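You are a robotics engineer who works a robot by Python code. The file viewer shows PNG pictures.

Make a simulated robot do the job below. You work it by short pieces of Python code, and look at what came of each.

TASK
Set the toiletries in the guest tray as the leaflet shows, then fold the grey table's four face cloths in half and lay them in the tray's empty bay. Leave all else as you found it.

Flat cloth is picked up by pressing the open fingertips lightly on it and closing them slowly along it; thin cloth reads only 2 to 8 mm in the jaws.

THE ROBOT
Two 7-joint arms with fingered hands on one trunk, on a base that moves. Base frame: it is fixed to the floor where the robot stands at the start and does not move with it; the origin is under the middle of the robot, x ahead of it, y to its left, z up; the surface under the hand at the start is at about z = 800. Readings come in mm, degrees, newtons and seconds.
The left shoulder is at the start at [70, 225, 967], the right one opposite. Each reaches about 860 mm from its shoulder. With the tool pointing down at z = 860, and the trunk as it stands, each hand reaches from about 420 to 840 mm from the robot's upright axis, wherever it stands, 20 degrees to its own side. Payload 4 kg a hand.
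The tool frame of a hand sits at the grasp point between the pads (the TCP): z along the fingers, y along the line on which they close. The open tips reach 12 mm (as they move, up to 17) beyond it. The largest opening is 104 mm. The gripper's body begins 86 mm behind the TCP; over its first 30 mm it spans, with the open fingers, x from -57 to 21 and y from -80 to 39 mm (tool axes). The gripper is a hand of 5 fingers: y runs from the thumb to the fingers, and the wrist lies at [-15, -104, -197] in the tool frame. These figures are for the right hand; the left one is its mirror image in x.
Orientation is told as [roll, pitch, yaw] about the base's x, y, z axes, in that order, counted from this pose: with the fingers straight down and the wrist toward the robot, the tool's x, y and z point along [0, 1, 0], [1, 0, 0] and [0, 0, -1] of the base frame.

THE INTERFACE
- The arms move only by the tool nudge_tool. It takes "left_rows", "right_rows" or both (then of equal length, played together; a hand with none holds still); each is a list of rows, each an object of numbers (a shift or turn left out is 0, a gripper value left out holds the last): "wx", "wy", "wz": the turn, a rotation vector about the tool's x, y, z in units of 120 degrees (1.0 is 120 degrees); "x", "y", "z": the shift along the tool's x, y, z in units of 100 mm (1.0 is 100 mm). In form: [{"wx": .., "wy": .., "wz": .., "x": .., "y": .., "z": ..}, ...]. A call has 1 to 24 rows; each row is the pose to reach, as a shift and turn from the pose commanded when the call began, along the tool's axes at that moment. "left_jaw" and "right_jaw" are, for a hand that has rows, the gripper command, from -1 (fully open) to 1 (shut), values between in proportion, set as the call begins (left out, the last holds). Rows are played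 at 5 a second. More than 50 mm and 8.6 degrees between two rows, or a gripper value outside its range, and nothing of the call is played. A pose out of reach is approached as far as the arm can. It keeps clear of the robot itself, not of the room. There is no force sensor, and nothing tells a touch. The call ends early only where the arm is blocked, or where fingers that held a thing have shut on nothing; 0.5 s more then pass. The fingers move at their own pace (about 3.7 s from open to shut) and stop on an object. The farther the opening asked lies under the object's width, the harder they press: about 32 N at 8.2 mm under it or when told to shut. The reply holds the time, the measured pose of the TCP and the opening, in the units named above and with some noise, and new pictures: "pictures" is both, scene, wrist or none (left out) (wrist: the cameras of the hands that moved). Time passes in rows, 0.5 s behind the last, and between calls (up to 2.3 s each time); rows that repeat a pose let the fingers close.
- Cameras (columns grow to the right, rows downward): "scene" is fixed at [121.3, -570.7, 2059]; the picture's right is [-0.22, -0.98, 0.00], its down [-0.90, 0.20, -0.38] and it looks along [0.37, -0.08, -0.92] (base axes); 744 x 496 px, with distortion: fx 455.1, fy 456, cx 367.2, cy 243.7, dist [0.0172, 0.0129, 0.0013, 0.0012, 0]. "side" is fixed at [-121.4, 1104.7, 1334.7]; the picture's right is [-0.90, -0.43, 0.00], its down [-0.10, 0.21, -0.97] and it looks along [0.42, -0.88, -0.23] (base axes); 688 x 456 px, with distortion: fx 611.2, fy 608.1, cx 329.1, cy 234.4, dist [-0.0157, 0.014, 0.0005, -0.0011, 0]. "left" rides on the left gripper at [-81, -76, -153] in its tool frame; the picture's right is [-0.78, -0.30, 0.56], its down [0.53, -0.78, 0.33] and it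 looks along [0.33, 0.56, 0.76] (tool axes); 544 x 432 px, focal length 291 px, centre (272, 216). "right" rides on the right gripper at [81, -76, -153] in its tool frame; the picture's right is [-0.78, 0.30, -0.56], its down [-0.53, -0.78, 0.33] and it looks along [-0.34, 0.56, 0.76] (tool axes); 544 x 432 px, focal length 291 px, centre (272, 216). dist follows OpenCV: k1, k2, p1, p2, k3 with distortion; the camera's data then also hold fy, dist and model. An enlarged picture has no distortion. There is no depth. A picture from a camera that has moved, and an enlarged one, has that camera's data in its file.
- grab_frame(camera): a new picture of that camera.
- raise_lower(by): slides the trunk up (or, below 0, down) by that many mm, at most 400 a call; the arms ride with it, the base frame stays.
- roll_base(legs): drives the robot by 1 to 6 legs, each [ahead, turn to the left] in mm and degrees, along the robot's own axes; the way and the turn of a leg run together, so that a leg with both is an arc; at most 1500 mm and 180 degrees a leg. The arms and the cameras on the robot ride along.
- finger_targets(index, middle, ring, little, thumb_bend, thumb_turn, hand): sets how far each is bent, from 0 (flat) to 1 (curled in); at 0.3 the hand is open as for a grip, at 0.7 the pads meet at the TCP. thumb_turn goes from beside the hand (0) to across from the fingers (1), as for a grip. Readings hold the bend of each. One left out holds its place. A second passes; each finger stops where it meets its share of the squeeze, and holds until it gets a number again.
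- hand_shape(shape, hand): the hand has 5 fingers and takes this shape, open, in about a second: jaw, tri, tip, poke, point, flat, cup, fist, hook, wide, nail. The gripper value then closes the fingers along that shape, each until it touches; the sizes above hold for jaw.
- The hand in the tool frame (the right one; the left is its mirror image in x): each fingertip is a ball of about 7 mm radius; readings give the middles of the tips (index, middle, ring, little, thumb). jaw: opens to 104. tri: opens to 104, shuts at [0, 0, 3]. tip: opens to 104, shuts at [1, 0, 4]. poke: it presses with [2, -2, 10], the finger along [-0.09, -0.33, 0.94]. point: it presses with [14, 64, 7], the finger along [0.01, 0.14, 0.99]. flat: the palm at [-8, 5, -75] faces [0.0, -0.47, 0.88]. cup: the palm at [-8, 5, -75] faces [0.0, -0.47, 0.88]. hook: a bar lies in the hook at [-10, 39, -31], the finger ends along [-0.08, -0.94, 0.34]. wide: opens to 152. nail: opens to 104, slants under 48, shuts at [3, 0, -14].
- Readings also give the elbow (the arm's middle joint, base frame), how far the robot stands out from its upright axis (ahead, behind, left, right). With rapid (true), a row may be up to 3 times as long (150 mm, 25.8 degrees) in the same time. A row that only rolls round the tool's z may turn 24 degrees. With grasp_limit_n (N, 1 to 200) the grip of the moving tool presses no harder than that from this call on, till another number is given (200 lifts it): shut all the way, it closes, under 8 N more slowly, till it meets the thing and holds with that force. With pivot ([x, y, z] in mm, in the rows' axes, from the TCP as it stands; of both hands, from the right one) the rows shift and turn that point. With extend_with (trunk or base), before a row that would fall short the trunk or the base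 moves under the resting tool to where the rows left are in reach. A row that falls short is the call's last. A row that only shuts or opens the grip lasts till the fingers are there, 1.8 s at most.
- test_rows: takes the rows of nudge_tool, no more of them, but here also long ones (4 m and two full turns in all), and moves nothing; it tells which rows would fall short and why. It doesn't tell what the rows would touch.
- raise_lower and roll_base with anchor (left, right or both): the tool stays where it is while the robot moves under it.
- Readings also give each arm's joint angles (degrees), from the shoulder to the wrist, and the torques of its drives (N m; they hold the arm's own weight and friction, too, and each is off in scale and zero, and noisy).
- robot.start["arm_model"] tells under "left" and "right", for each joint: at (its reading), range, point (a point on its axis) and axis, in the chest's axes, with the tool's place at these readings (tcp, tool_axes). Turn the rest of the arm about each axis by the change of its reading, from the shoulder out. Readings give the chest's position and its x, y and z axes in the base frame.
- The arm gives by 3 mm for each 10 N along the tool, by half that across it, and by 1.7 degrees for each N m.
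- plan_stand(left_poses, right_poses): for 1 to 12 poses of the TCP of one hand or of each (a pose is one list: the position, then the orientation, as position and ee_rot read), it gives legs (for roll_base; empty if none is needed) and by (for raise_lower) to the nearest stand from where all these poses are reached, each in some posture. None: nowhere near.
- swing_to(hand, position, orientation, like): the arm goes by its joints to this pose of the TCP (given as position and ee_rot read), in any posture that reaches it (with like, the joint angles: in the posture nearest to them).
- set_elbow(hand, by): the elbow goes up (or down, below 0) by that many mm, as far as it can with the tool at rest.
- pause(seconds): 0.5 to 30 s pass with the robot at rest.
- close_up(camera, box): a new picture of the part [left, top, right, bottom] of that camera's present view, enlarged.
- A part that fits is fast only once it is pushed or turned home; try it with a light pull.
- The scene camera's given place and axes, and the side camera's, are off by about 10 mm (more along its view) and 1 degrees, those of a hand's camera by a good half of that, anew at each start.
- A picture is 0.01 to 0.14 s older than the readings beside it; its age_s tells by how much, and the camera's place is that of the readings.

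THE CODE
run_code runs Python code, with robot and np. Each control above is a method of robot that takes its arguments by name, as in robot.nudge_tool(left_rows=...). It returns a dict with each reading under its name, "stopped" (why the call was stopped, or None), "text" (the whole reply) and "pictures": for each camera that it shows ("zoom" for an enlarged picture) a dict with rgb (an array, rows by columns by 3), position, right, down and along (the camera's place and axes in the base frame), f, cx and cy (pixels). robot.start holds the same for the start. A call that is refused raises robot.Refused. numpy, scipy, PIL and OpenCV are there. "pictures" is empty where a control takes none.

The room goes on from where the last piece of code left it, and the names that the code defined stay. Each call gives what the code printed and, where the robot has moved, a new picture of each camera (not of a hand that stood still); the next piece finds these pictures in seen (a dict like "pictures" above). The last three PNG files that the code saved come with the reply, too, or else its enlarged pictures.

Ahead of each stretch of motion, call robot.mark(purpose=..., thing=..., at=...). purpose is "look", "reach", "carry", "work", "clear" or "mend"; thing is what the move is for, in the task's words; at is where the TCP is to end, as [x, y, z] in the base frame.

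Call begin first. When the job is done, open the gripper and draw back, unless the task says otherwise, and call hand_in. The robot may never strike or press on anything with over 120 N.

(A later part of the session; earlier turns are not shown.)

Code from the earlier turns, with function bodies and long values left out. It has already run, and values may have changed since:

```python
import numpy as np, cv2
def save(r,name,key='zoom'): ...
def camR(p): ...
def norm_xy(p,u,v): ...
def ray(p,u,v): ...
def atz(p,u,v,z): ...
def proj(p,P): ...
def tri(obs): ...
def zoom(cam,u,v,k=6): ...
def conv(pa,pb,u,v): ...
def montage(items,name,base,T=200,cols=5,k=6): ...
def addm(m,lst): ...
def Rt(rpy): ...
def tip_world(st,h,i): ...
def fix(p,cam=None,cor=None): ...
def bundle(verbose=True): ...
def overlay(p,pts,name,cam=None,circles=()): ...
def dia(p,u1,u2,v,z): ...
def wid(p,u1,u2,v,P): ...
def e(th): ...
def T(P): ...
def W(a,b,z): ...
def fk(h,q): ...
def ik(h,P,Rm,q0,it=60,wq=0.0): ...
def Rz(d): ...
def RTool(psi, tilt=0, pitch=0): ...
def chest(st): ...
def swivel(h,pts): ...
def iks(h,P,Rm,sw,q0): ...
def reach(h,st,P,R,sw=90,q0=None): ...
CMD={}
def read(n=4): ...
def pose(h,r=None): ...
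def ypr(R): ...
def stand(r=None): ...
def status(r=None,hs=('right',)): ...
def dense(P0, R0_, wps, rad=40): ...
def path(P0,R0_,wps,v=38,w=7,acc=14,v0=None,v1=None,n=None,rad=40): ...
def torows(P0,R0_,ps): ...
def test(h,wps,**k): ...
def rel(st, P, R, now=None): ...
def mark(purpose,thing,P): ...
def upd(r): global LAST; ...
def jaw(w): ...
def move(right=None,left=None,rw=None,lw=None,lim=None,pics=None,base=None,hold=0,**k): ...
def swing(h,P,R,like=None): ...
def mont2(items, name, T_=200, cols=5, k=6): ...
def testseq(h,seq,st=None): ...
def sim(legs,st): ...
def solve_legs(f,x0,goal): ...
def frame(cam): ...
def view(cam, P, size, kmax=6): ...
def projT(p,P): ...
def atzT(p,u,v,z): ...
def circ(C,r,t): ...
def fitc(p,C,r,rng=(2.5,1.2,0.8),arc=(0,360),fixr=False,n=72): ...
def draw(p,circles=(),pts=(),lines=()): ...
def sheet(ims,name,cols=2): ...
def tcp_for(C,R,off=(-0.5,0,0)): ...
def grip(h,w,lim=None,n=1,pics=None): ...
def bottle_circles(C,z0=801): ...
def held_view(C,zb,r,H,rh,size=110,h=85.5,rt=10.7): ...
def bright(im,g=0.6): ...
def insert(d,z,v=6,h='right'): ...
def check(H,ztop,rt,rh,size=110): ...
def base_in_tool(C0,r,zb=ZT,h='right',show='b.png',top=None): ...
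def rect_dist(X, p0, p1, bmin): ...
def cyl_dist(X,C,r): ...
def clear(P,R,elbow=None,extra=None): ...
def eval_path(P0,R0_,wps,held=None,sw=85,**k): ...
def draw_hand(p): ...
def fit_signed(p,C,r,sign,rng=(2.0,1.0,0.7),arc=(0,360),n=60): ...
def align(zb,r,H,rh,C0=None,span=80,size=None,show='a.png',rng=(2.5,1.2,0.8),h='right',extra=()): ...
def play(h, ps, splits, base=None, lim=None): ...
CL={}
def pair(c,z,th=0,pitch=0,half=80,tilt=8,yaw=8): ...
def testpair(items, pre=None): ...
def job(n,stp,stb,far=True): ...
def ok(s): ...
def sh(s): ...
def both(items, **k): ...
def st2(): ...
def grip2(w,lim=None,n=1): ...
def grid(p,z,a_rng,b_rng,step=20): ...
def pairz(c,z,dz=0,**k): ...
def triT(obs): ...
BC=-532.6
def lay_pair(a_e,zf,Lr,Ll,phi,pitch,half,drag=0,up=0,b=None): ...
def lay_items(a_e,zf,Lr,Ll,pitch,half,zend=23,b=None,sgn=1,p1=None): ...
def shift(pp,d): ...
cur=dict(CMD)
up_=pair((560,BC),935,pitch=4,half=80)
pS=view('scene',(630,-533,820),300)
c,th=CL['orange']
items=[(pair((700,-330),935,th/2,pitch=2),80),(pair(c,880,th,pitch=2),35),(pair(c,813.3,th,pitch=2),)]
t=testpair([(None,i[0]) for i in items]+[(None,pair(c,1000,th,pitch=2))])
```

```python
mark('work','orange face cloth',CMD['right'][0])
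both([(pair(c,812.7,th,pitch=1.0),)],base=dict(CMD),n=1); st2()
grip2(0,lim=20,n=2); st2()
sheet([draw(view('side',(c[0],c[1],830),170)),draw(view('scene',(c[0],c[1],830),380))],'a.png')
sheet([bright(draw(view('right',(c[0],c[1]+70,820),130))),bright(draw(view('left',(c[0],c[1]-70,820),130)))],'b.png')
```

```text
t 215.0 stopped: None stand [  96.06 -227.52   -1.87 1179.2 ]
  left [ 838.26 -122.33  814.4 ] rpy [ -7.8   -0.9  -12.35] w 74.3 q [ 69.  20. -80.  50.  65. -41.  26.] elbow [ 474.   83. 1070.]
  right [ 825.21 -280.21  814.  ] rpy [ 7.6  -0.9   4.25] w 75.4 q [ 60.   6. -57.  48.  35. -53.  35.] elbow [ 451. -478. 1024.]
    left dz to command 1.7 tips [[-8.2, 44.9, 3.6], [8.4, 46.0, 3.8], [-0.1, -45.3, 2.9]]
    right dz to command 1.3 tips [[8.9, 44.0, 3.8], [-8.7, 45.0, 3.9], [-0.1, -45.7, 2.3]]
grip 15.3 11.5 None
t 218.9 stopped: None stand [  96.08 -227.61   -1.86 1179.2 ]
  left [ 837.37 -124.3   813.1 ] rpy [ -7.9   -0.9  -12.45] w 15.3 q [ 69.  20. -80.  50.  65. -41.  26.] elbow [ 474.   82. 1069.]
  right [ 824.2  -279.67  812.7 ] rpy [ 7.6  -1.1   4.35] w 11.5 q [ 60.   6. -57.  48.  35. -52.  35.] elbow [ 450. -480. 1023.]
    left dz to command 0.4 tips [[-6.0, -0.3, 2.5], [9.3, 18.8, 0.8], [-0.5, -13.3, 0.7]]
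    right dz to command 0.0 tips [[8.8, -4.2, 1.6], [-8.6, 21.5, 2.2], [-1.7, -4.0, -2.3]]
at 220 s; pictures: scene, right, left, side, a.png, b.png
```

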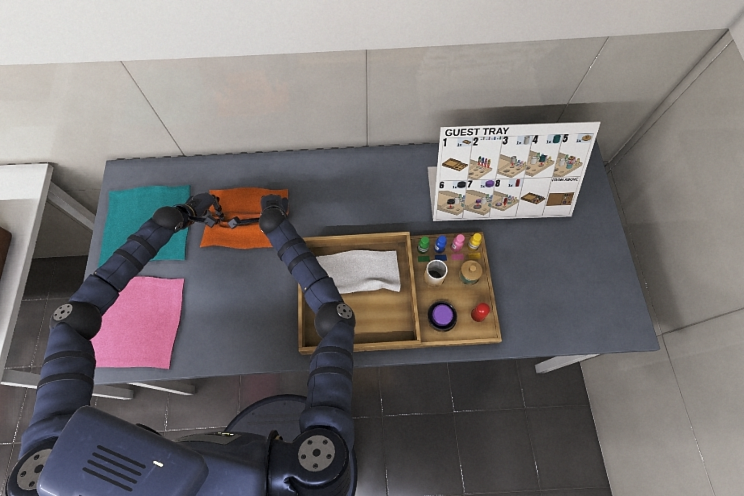

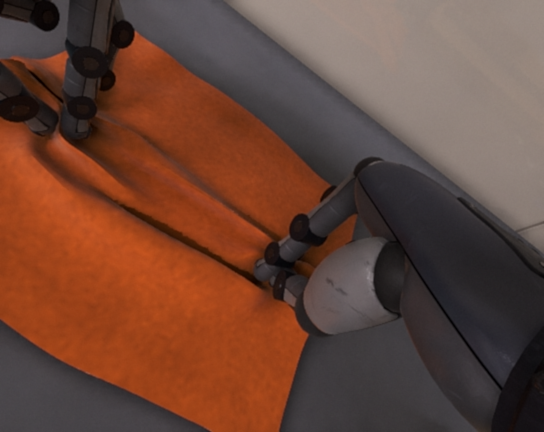

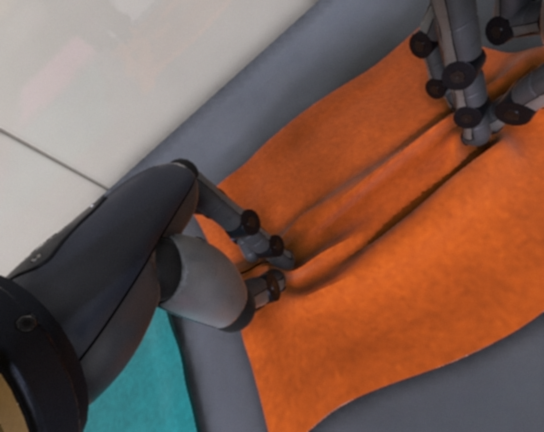

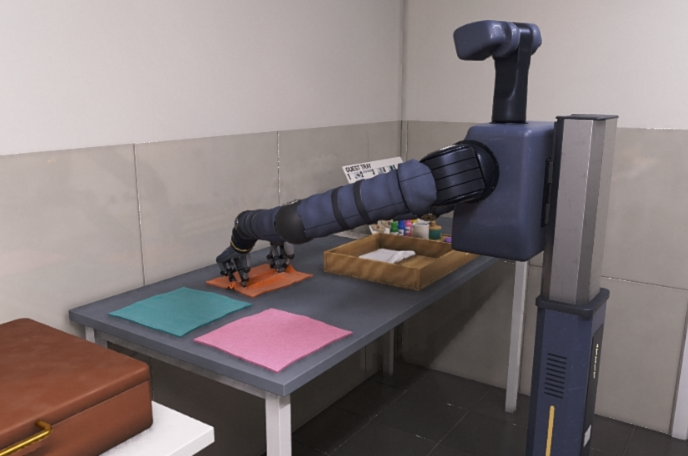

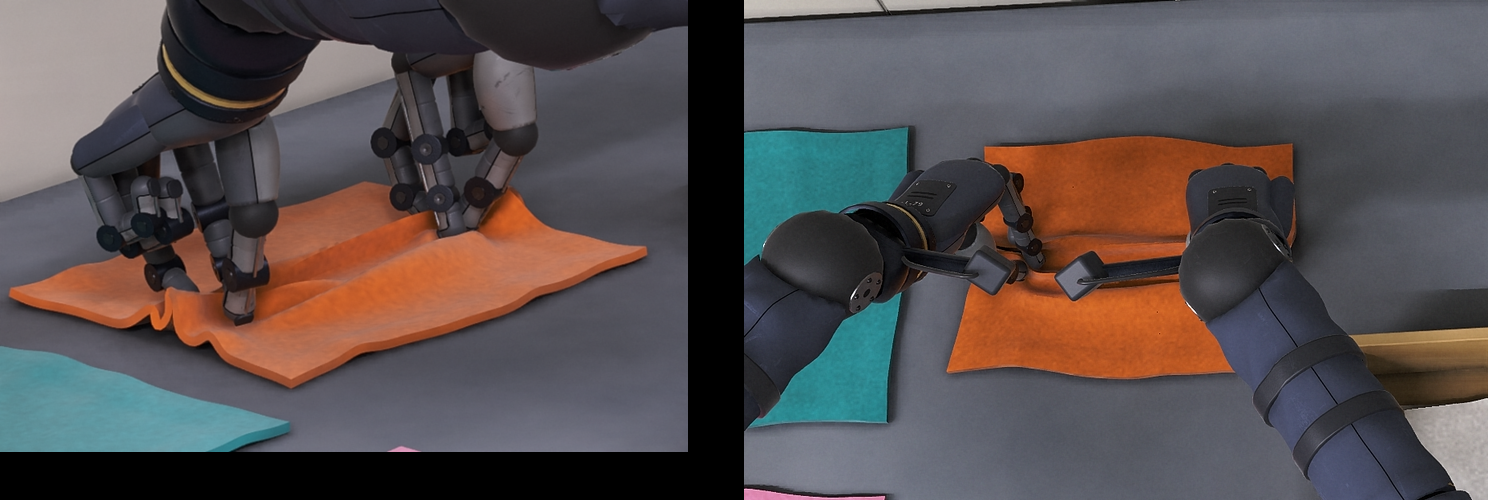

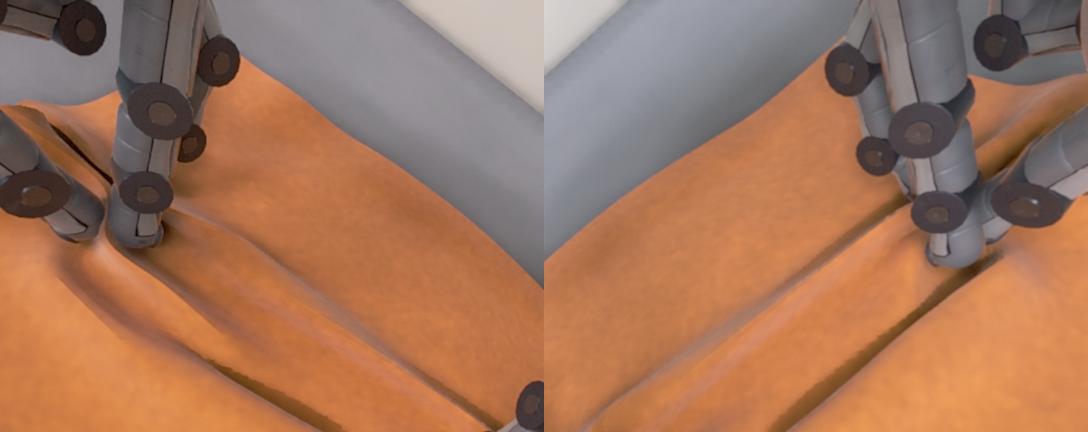

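```python
mark('carry','orange face cloth',pair((485,BC),831)['right'][0])
both([(pair(c,880,th,pitch=2,half=79),)],base=dict(CMD),v=12,acc=2,v0=1.5,v1=5); st2()
sheet([draw(view('side',(c[0],c[1],850),190)),draw(view('scene',(c[0],c[1],830),380))],'a.png')
sheet([bright(draw(view('right',(c[0],c[1]+70,860),150))),bright(draw(view('left',(c[0],c[1]-70,860),150)))],'b.png')
```

```text
t 222.1 stopped: None stand [  97.37 -227.5    -1.87 1179.9 ]
  left [ 838.79 -123.05  878.4 ] rpy [ -7.7   -1.8  -12.35] w 7.0 q [ 74.  24. -78.  58.  64. -48.  30.] elbow [ 476.  102. 1096.]
  right [ 825.52 -279.05  877.1 ] rpy [ 7.4  -1.8   4.25] w 8.5 q [ 64.   8. -57.  56.  36. -60.  37.] elbow [ 459. -495. 1044.]
    left dz to command -1.6 tips [[-10.3, 0.2, 3.7], [9.9, 13.2, 1.3], [1.2, -7.8, 0.0]]
    right dz to command -2.9 tips [[8.8, -4.2, 1.6], [-9.9, 17.7, 0.8], [-3.1, -2.3, -1.9]]
at 222 s; pictures: scene, right, left, side, a.png, b.png
```

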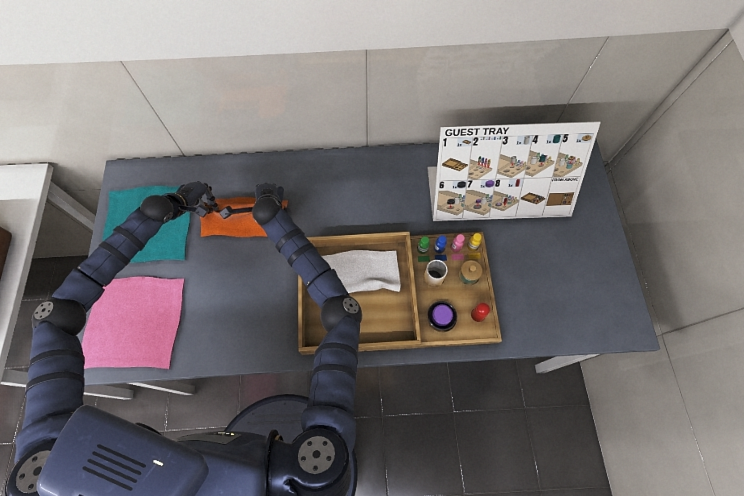

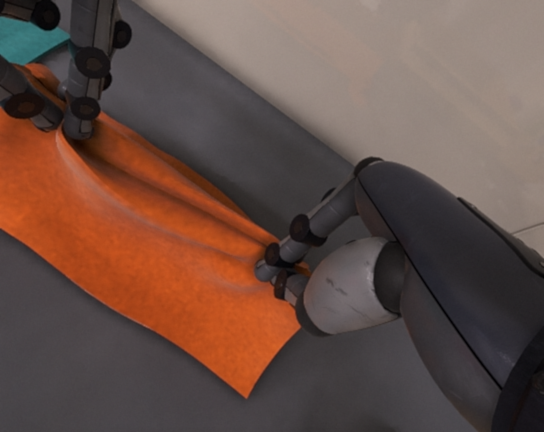

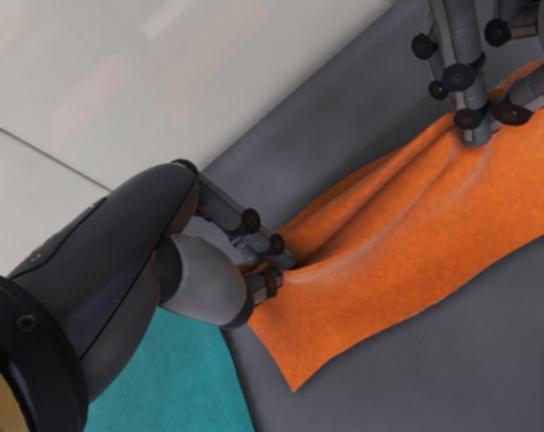

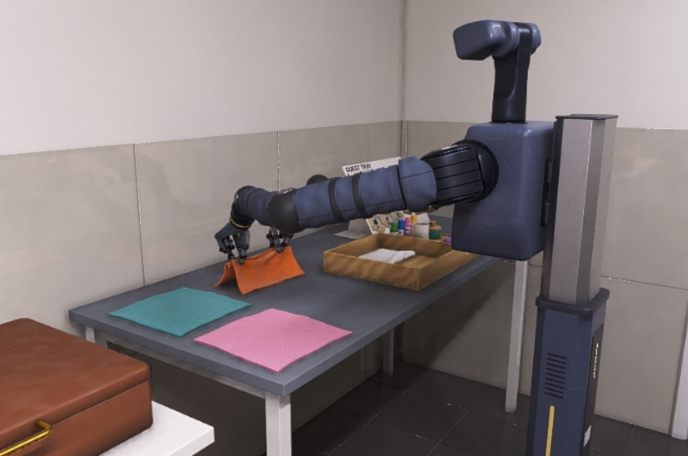

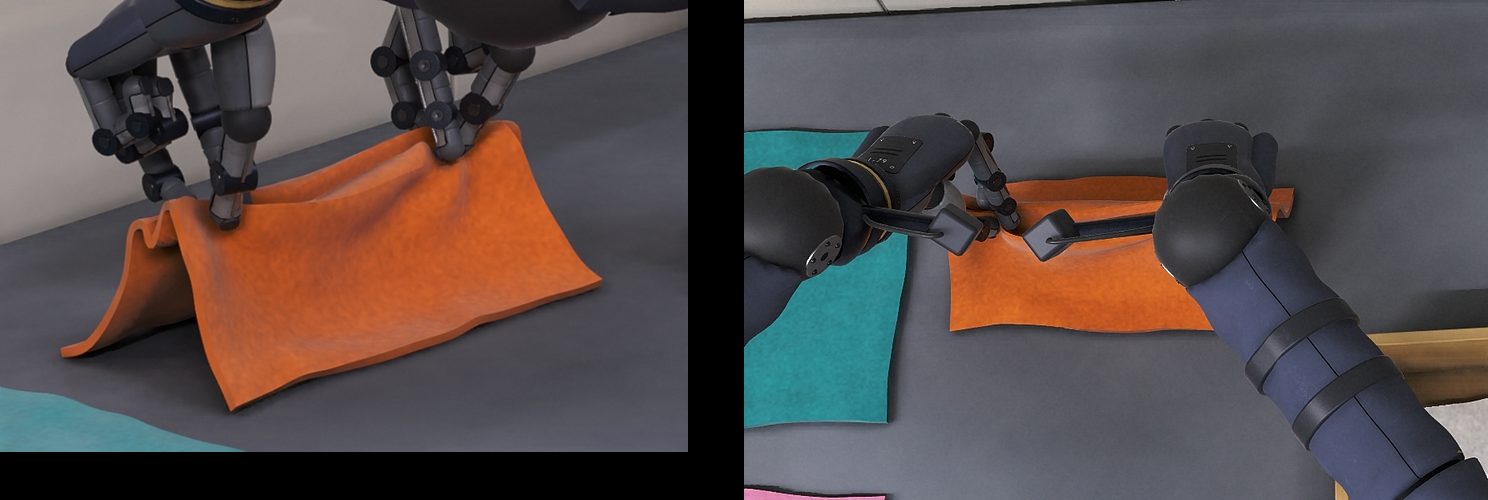

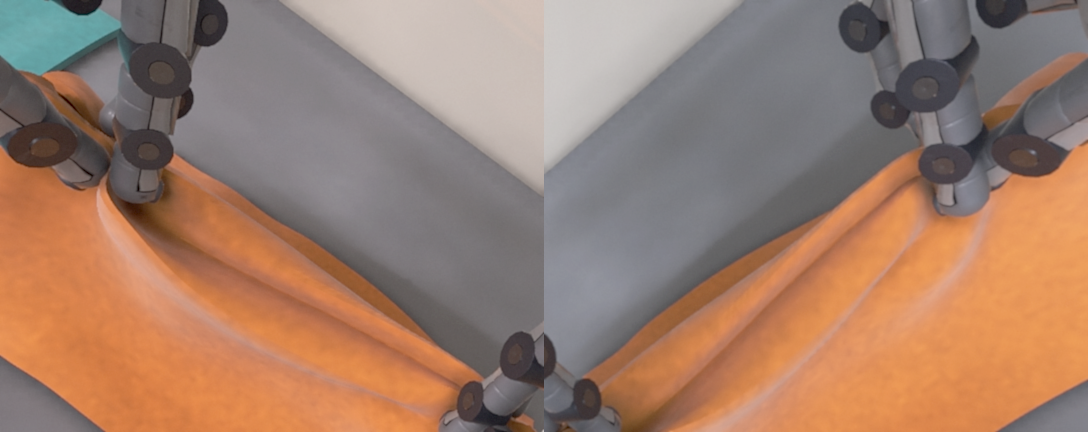

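```python
items=[(pair((c[0]-5,c[1]),985,th,pitch=3,half=79),45),(pair((600,BC),990,0,pitch=12,half=79),35),(pair((580,BC),945,0,pitch=14,half=79),)]
t=testpair([(None,i[0]) for i in items]+[(None,pair((485,BC),831,pitch=5)),(None,pair((460,BC),838,pitch=-15)),(None,pair((470,BC),920,pitch=-5))]); print(t)
both(items,base=dict(CMD),v=24,acc=4,v0=5,v1=2); st2()
pD=view('side',(580,-533,880),260); pR=frame('right'); pL=frame('left')
sheet([draw(pD),draw(view('scene',(600,-533,870),380))],'a.png')
sheet([bright(draw(pR),.8),bright(draw(pL),.8)],'b.png')
```

```text
every row is in reach
t 228.5 stopped: None stand [  97.32 -227.81   -1.88 1178.3 ]
  left [ 580.26 -453.69  945.1 ] rpy [ -6.3  -13.5   -8.15] w 7.0 q [ 79. -10. -92.  91.  28. -88.  96.] elbow [ 487.  -89. 1114.]
  right [ 579.42 -611.26  944.8 ] rpy [  5.8  -13.8    8.55] w 8.5 q [ 25.  93. -40. 120.  63. -27.  34.] elbow [ 161. -785. 1187.]
    left dz to command 0.1 tips [[-10.3, 0.2, 3.7], [9.9, 13.2, 1.3], [0.7, -6.8, 0.4]]
    right dz to command -0.2 tips [[8.8, -4.2, 1.6], [-9.9, 17.7, 0.8], [-1.5, -1.3, -1.4]]
at 229 s; pictures: scene, right, left, side, a.png, b.png
```

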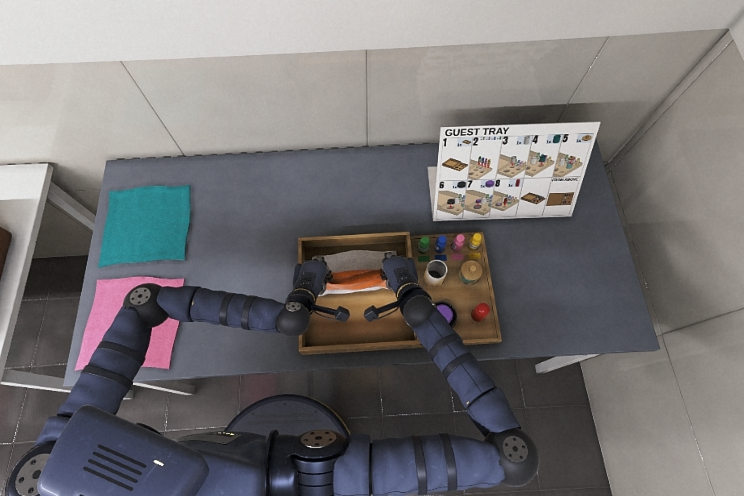

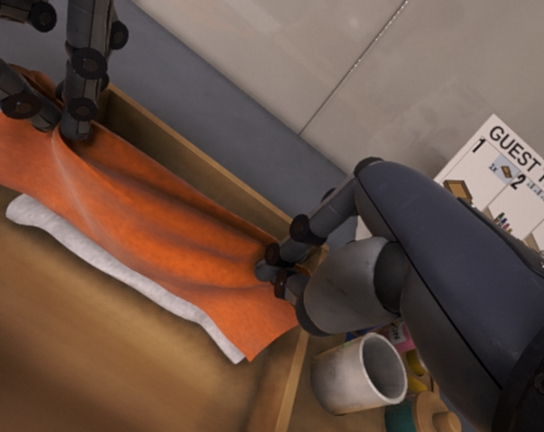

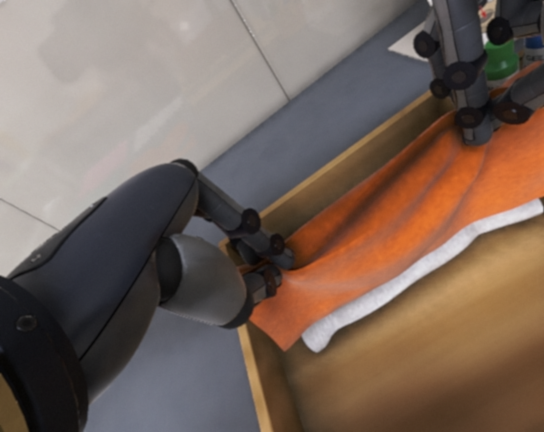

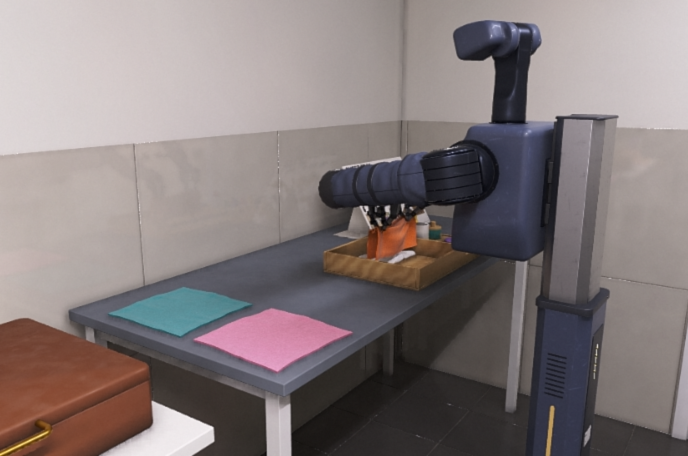

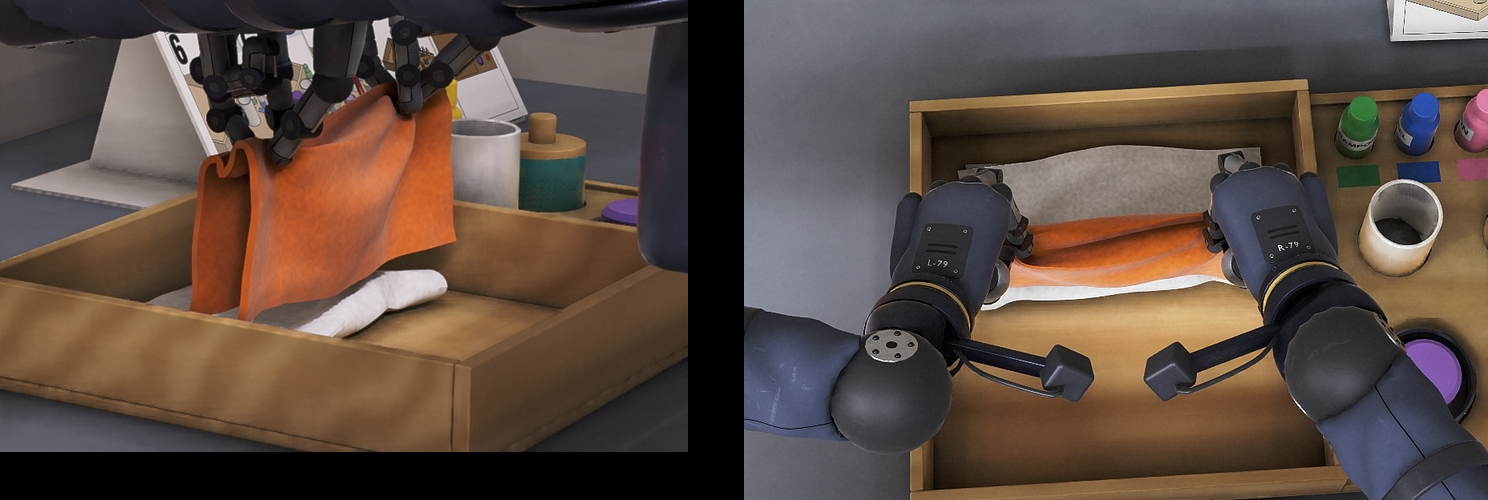

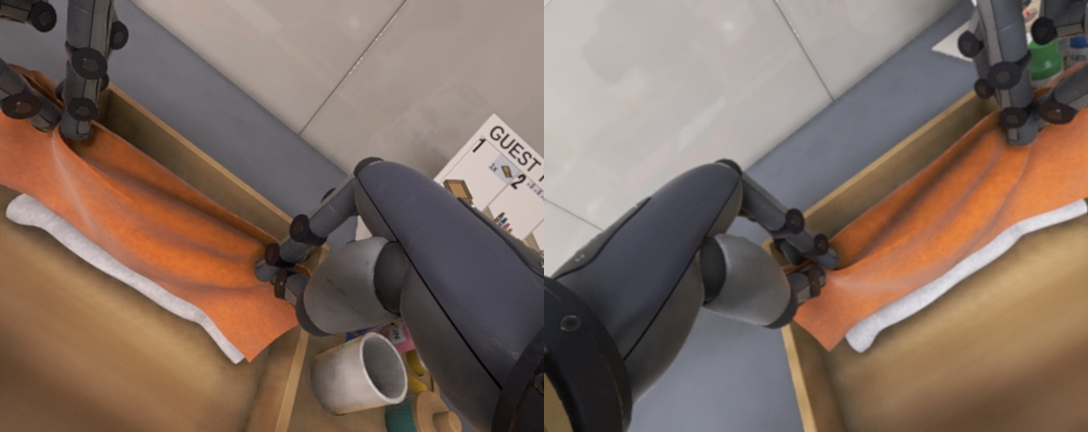

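```python
print('near right',triT([(pD,455,240),(pR,249,362)]))
def onb(p,u,v,b):
    o,d_=ray(fix(p),u,v); o=T(o); d_=T(d_); return o+d_*(b-o[1])/d_[1]
print('near left',onb(pL,286,351,-408),onb(pL,286,351,-413),'side',onb(pD,241,319,-410),'far',onb(pD,193,311,-410),'tops',onb(pD,243,142,-410),onb(pD,207,158,-410),onb(pD,224,178,-410))
```

```text
near right (array([ 567.68, -651.19,  849.17]), [0.5, 0.5])
near left [ 573.36 -408.    851.03] [ 567.18 -413.    863.43] side [ 575.47 -410.    854.76] far [ 606.35 -410.    854.38] tops [ 576.02 -410.    954.31] [ 598.63 -410.    942.44] [ 587.65 -410.    932.68]
at 229 s; pictures: none, as the robot has not moved
```

```python
for p0,p1,p2 in [(-10,-14,10),(0,-14,10),(0,-8,12)]:
    it=lay_items(436,808,95,95,p0,79,sgn=-1,p1=p1)
    seq=[(None,pair((445,BC),935,pitch=p0,half=79))]+[(None,o) for o,_ in it]+[(None,pair((560,BC),840,pitch=p2,half=79)),(None,pair((570,BC),930,pitch=p2,half=79))]
    print(p0,p1,testpair(seq))
```

```text
-10 -14 every row is in reach
0 -14 every row is in reach
0 -8 every row is in reach
at 230 s; pictures: scene, side
```

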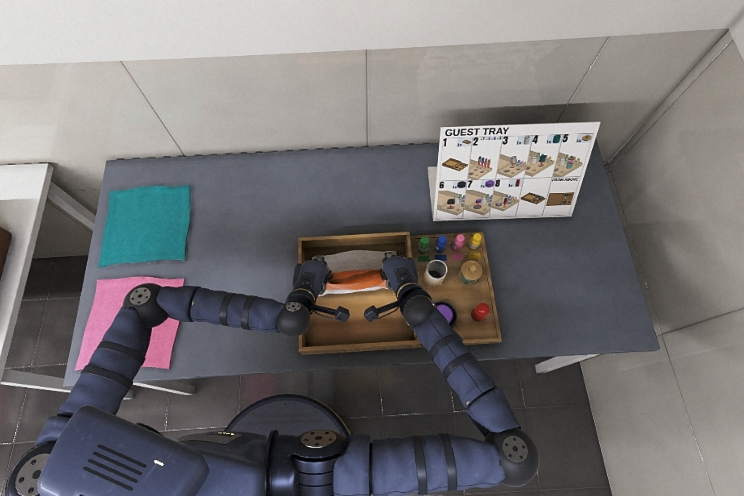

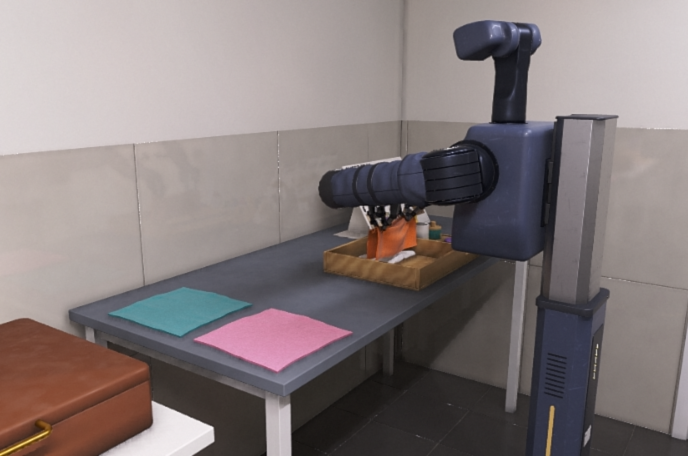

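```python
mark('carry','orange face cloth',pair((512,BC),831)['right'][0])
both([(pair((480,BC),926,pitch=-2,half=79),30),(pair((431,BC),918,pitch=-10,half=79),)],base=dict(CMD),v=16,acc=3,v0=3,v1=2); st2()
pD=view('side',(450,-533,870),260); pR=frame('right'); pL=frame('left')
sheet([draw(pD),draw(view('scene',(480,-533,870),380))],'a.png')
```

```text
t 233.1 stopped: None stand [  97.14 -227.94   -1.87 1179.2 ]
  left [ 430.84 -453.72  917.7 ] rpy [-9.4  10.   -8.45] w 6.8 q [ 73. -13. -89. 100.  46. -97. 106.] elbow [ 475. -107. 1088.]
  right [ 430.56 -611.61  917.1 ] rpy [9.1  9.8  8.35] w 8.5 q [ 21. 112. -48. 131.  88. -30.  23.] elbow [ 121. -764. 1287.]
    left dz to command -0.3 tips [[-10.3, 0.2, 3.7], [9.9, 13.2, 1.3], [2.0, -5.7, -0.2]]
    right dz to command -0.9 tips [[8.8, -4.2, 1.6], [-10.0, 16.8, 1.3], [-2.7, -0.8, -2.5]]
at 234 s; pictures: scene, right, left, side, a.png
```

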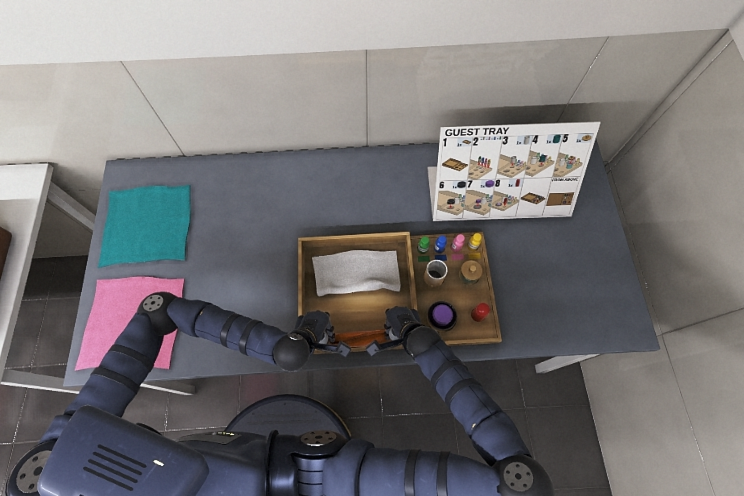

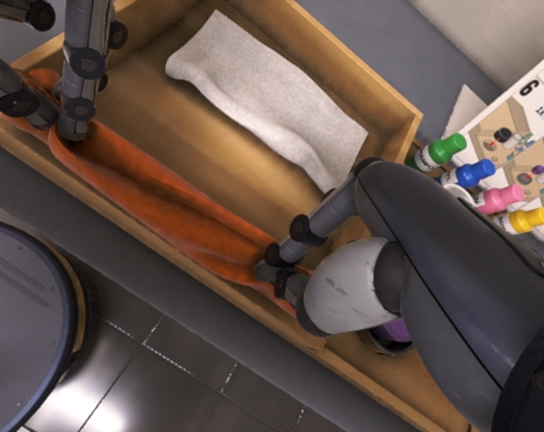

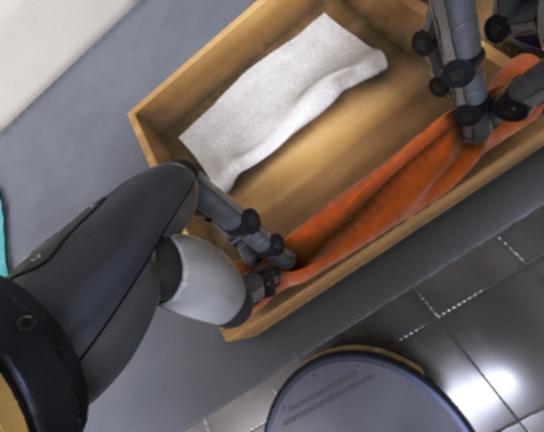

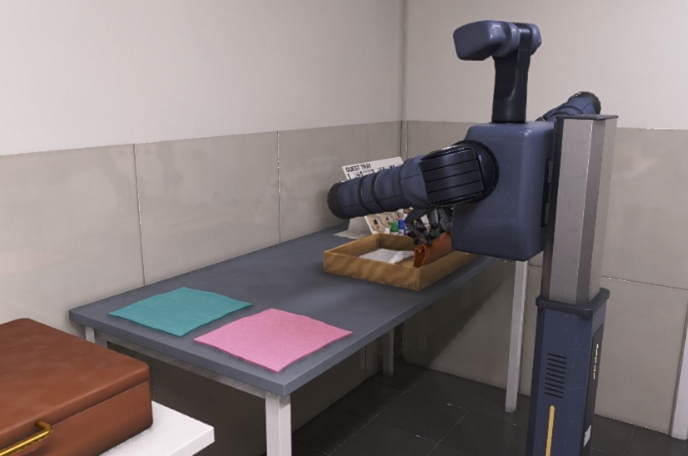

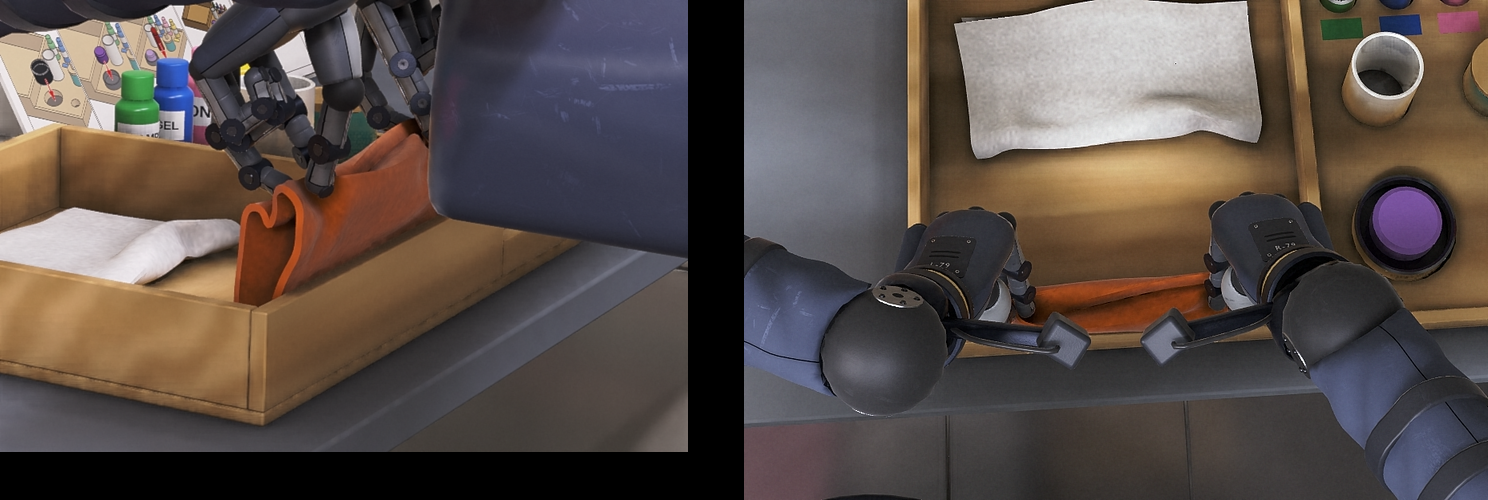

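```python
its=[(pair((444,BC),904,pitch=-10,half=79),5)]+[(pair((444+x,BC),903-d_,pitch=-10-6*d_/72,half=79),12) for d_,x in [(7,11),(21,27),(45,54),(64,76),(72,86)]]
both(its,base=dict(CMD),v=12,acc=3,v0=3,v1=2); st2()
sheet([draw(view('side',(500,-533,850),220)),draw(view('scene',(520,-533,830),340))],'a.png')
```

```text
t 237.4 stopped: None stand [  96.91 -227.78   -1.88 1179.3 ]
  left [ 529.2  -453.87  831.  ] rpy [-10.2   16.2   -8.45] w 6.7 q [ 68.  -9. -90.  78.  48. -78.  88.] elbow [ 471.  -88. 1058.]
  right [ 529.25 -611.91  830.6 ] rpy [10.   15.8   8.35] w 8.3 q [ 23.  75. -38. 107.  76. -58.  19.] elbow [ 202. -772. 1098.]
    left dz to command 0.0 tips [[-10.3, 0.2, 3.7], [9.9, 13.2, 1.3], [2.0, -5.7, -0.2]]
    right dz to command -0.4 tips [[8.8, -4.2, 1.6], [-10.0, 16.8, 1.3], [-2.7, -0.8, -2.5]]
at 237 s; pictures: scene, right, left, side, a.png
```

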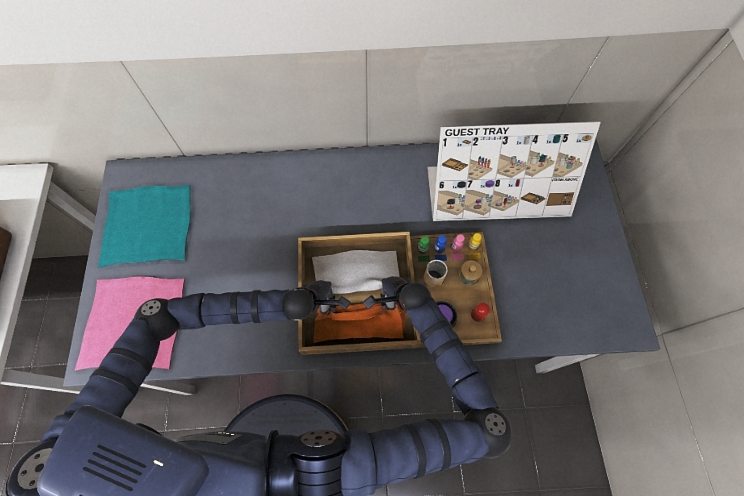

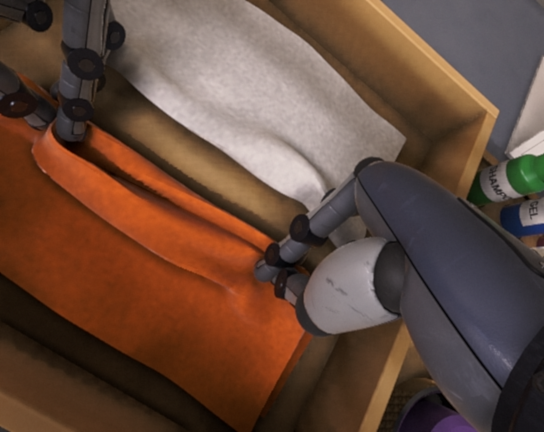

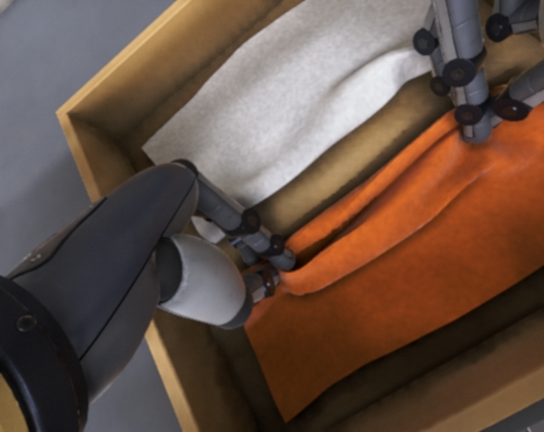

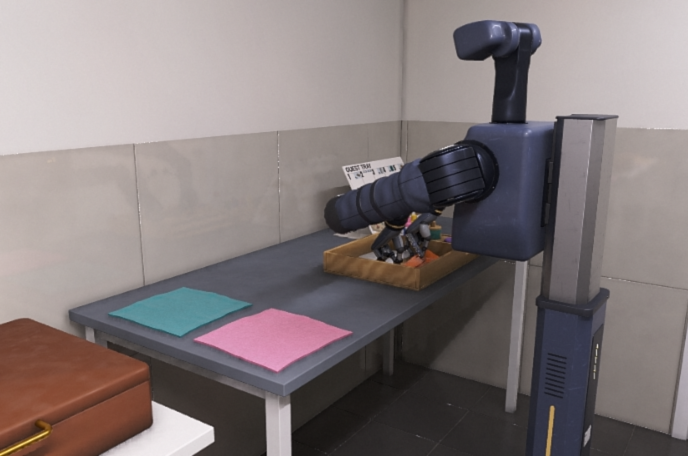

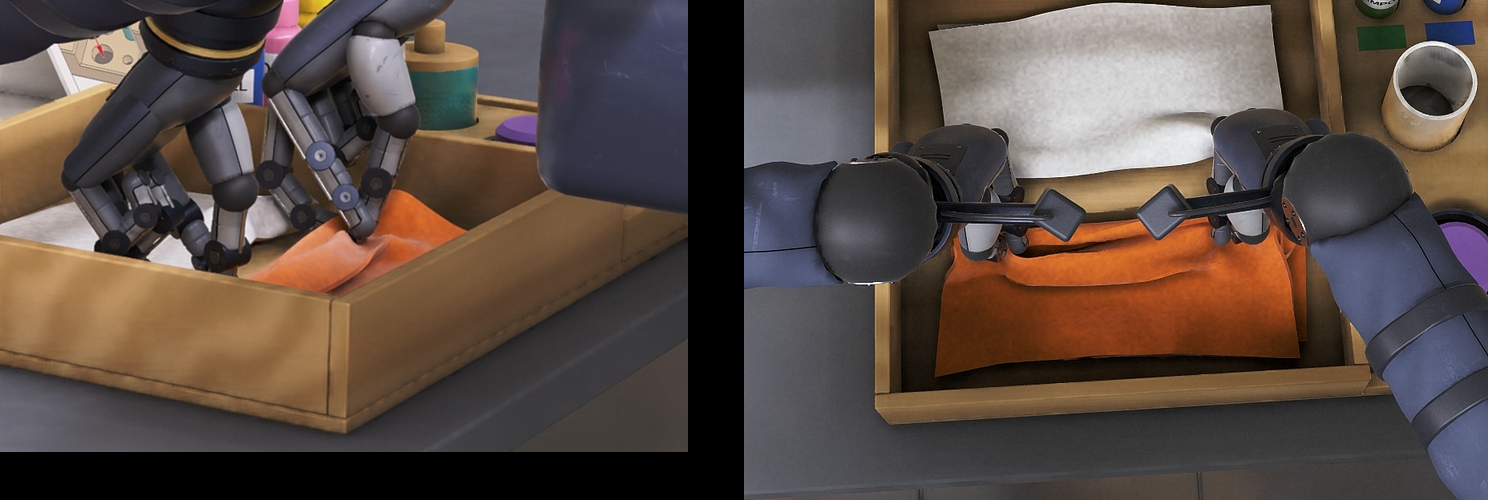

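```python
mark('clear','orange face cloth',CMD['right'][0]+[35,0,90])
grip2(38); st2()
sheet([draw(view('side',(510,-533,840),180)),draw(view('scene',(520,-533,830),300))],'a.png')
sheet([bright(draw(frame('right')),.7),bright(draw(frame('left')),.7)],'b.png')
```

```text
grip 37.1 40.1 None
t 238.9 stopped: None stand [  96.47 -227.55   -1.88 1179.3 ]
  left [ 529.3  -453.25  831.1 ] rpy [-10.2   16.1   -8.35] w 37.1 q [ 68.  -9. -90.  78.  48. -78.  88.] elbow [ 471.  -88. 1058.]
  right [ 528.76 -611.99  832.1 ] rpy [10.   15.6   8.35] w 40.1 q [ 23.  76. -38. 107.  76. -58.  19.] elbow [ 201. -773. 1099.]
    left dz to command 0.1 tips [[-8.6, 25.8, 3.5], [8.6, 26.3, 4.2], [0.3, -27.6, 2.7]]
    right dz to command 1.1 tips [[8.1, 26.1, 3.3], [-9.4, 30.3, 5.0], [0.1, -26.9, 3.1]]
at 239 s; pictures: scene, right, left, side, a.png, b.png
```

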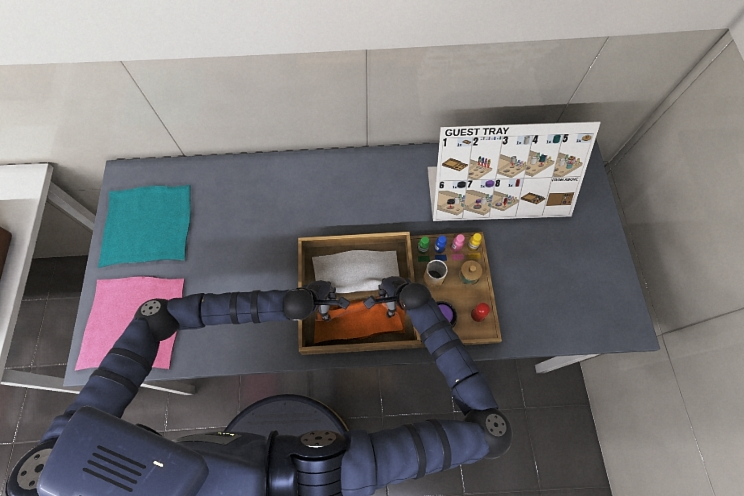

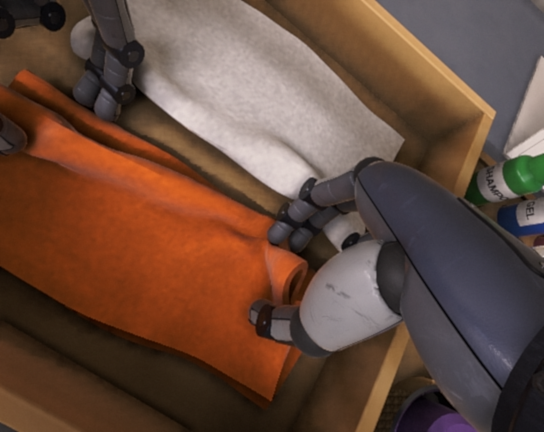

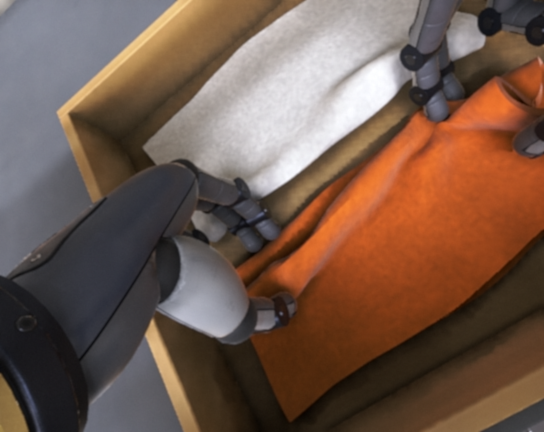

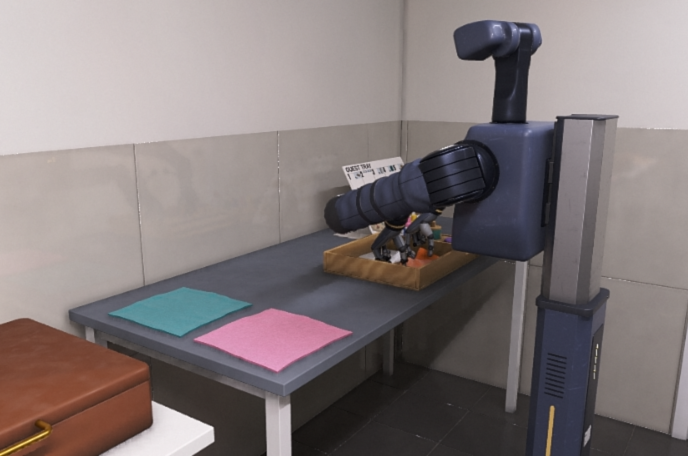

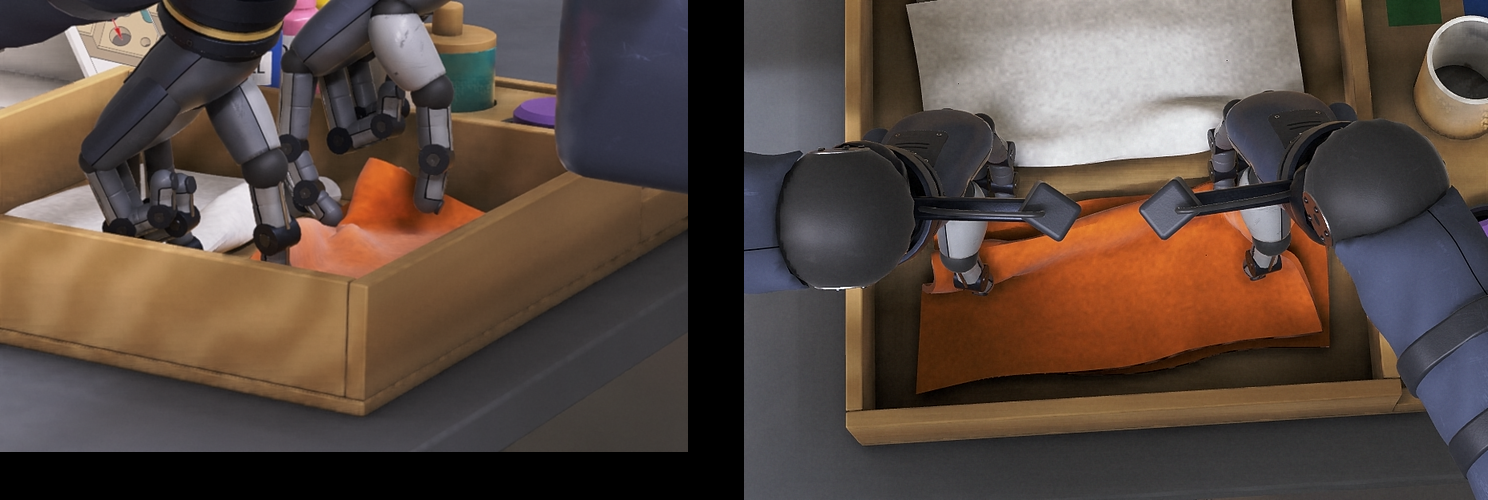

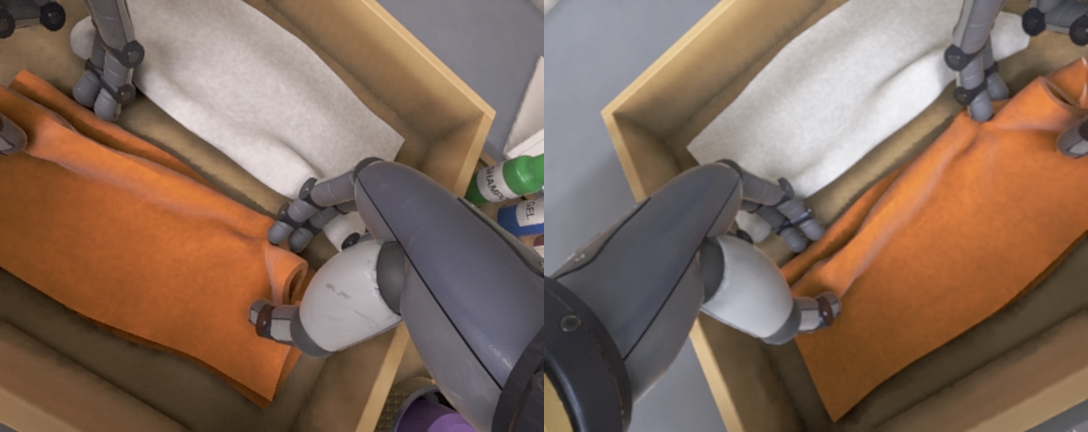

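```python
both([(pair((528,BC),841,pitch=-4,half=79),4),(pair((526,BC),842,pitch=14,half=79),)],base=dict(CMD),v=10,w=5,acc=4,v0=3,v1=3); st2()
sheet([draw(view('side',(510,-533,840),180)),draw(view('scene',(520,-533,830),300))],'a.png')
sheet([bright(draw(view('right',(525,-450,825),130)),.7),bright(draw(view('left',(535,-615,825),130)),.7)],'b.png')
sheet([bright(draw(frame('right')),.7),bright(draw(frame('left')),.7)],'c.png')
```

```text
t 241.1 stopped: None stand [  97.11 -227.75   -1.88 1178.6 ]
  left [ 525.52 -453.67  842.2 ] rpy [ -6.2  -13.9   -8.45] w 36.9 q [ 57. -10. -94.  91.   7. -91.  95.] elbow [ 442.  -91. 1004.]
  right [ 524.83 -612.14  841.4 ] rpy [  5.8  -13.7    8.45] w 37.3 q [ 13.  94. -52. 120.   5. -15.  84.] elbow [ 160. -785. 1186.]
    left dz to command 0.2 tips [[-8.6, 25.8, 3.5], [8.6, 26.3, 4.2], [0.3, -27.6, 2.7]]
    right dz to command -0.6 tips [[9.4, 26.4, 3.9], [-9.0, 26.4, 3.9], [-0.3, -26.8, 3.3]]
at 241 s; pictures: scene, right, left, side, a.png, b.png, c.png
```

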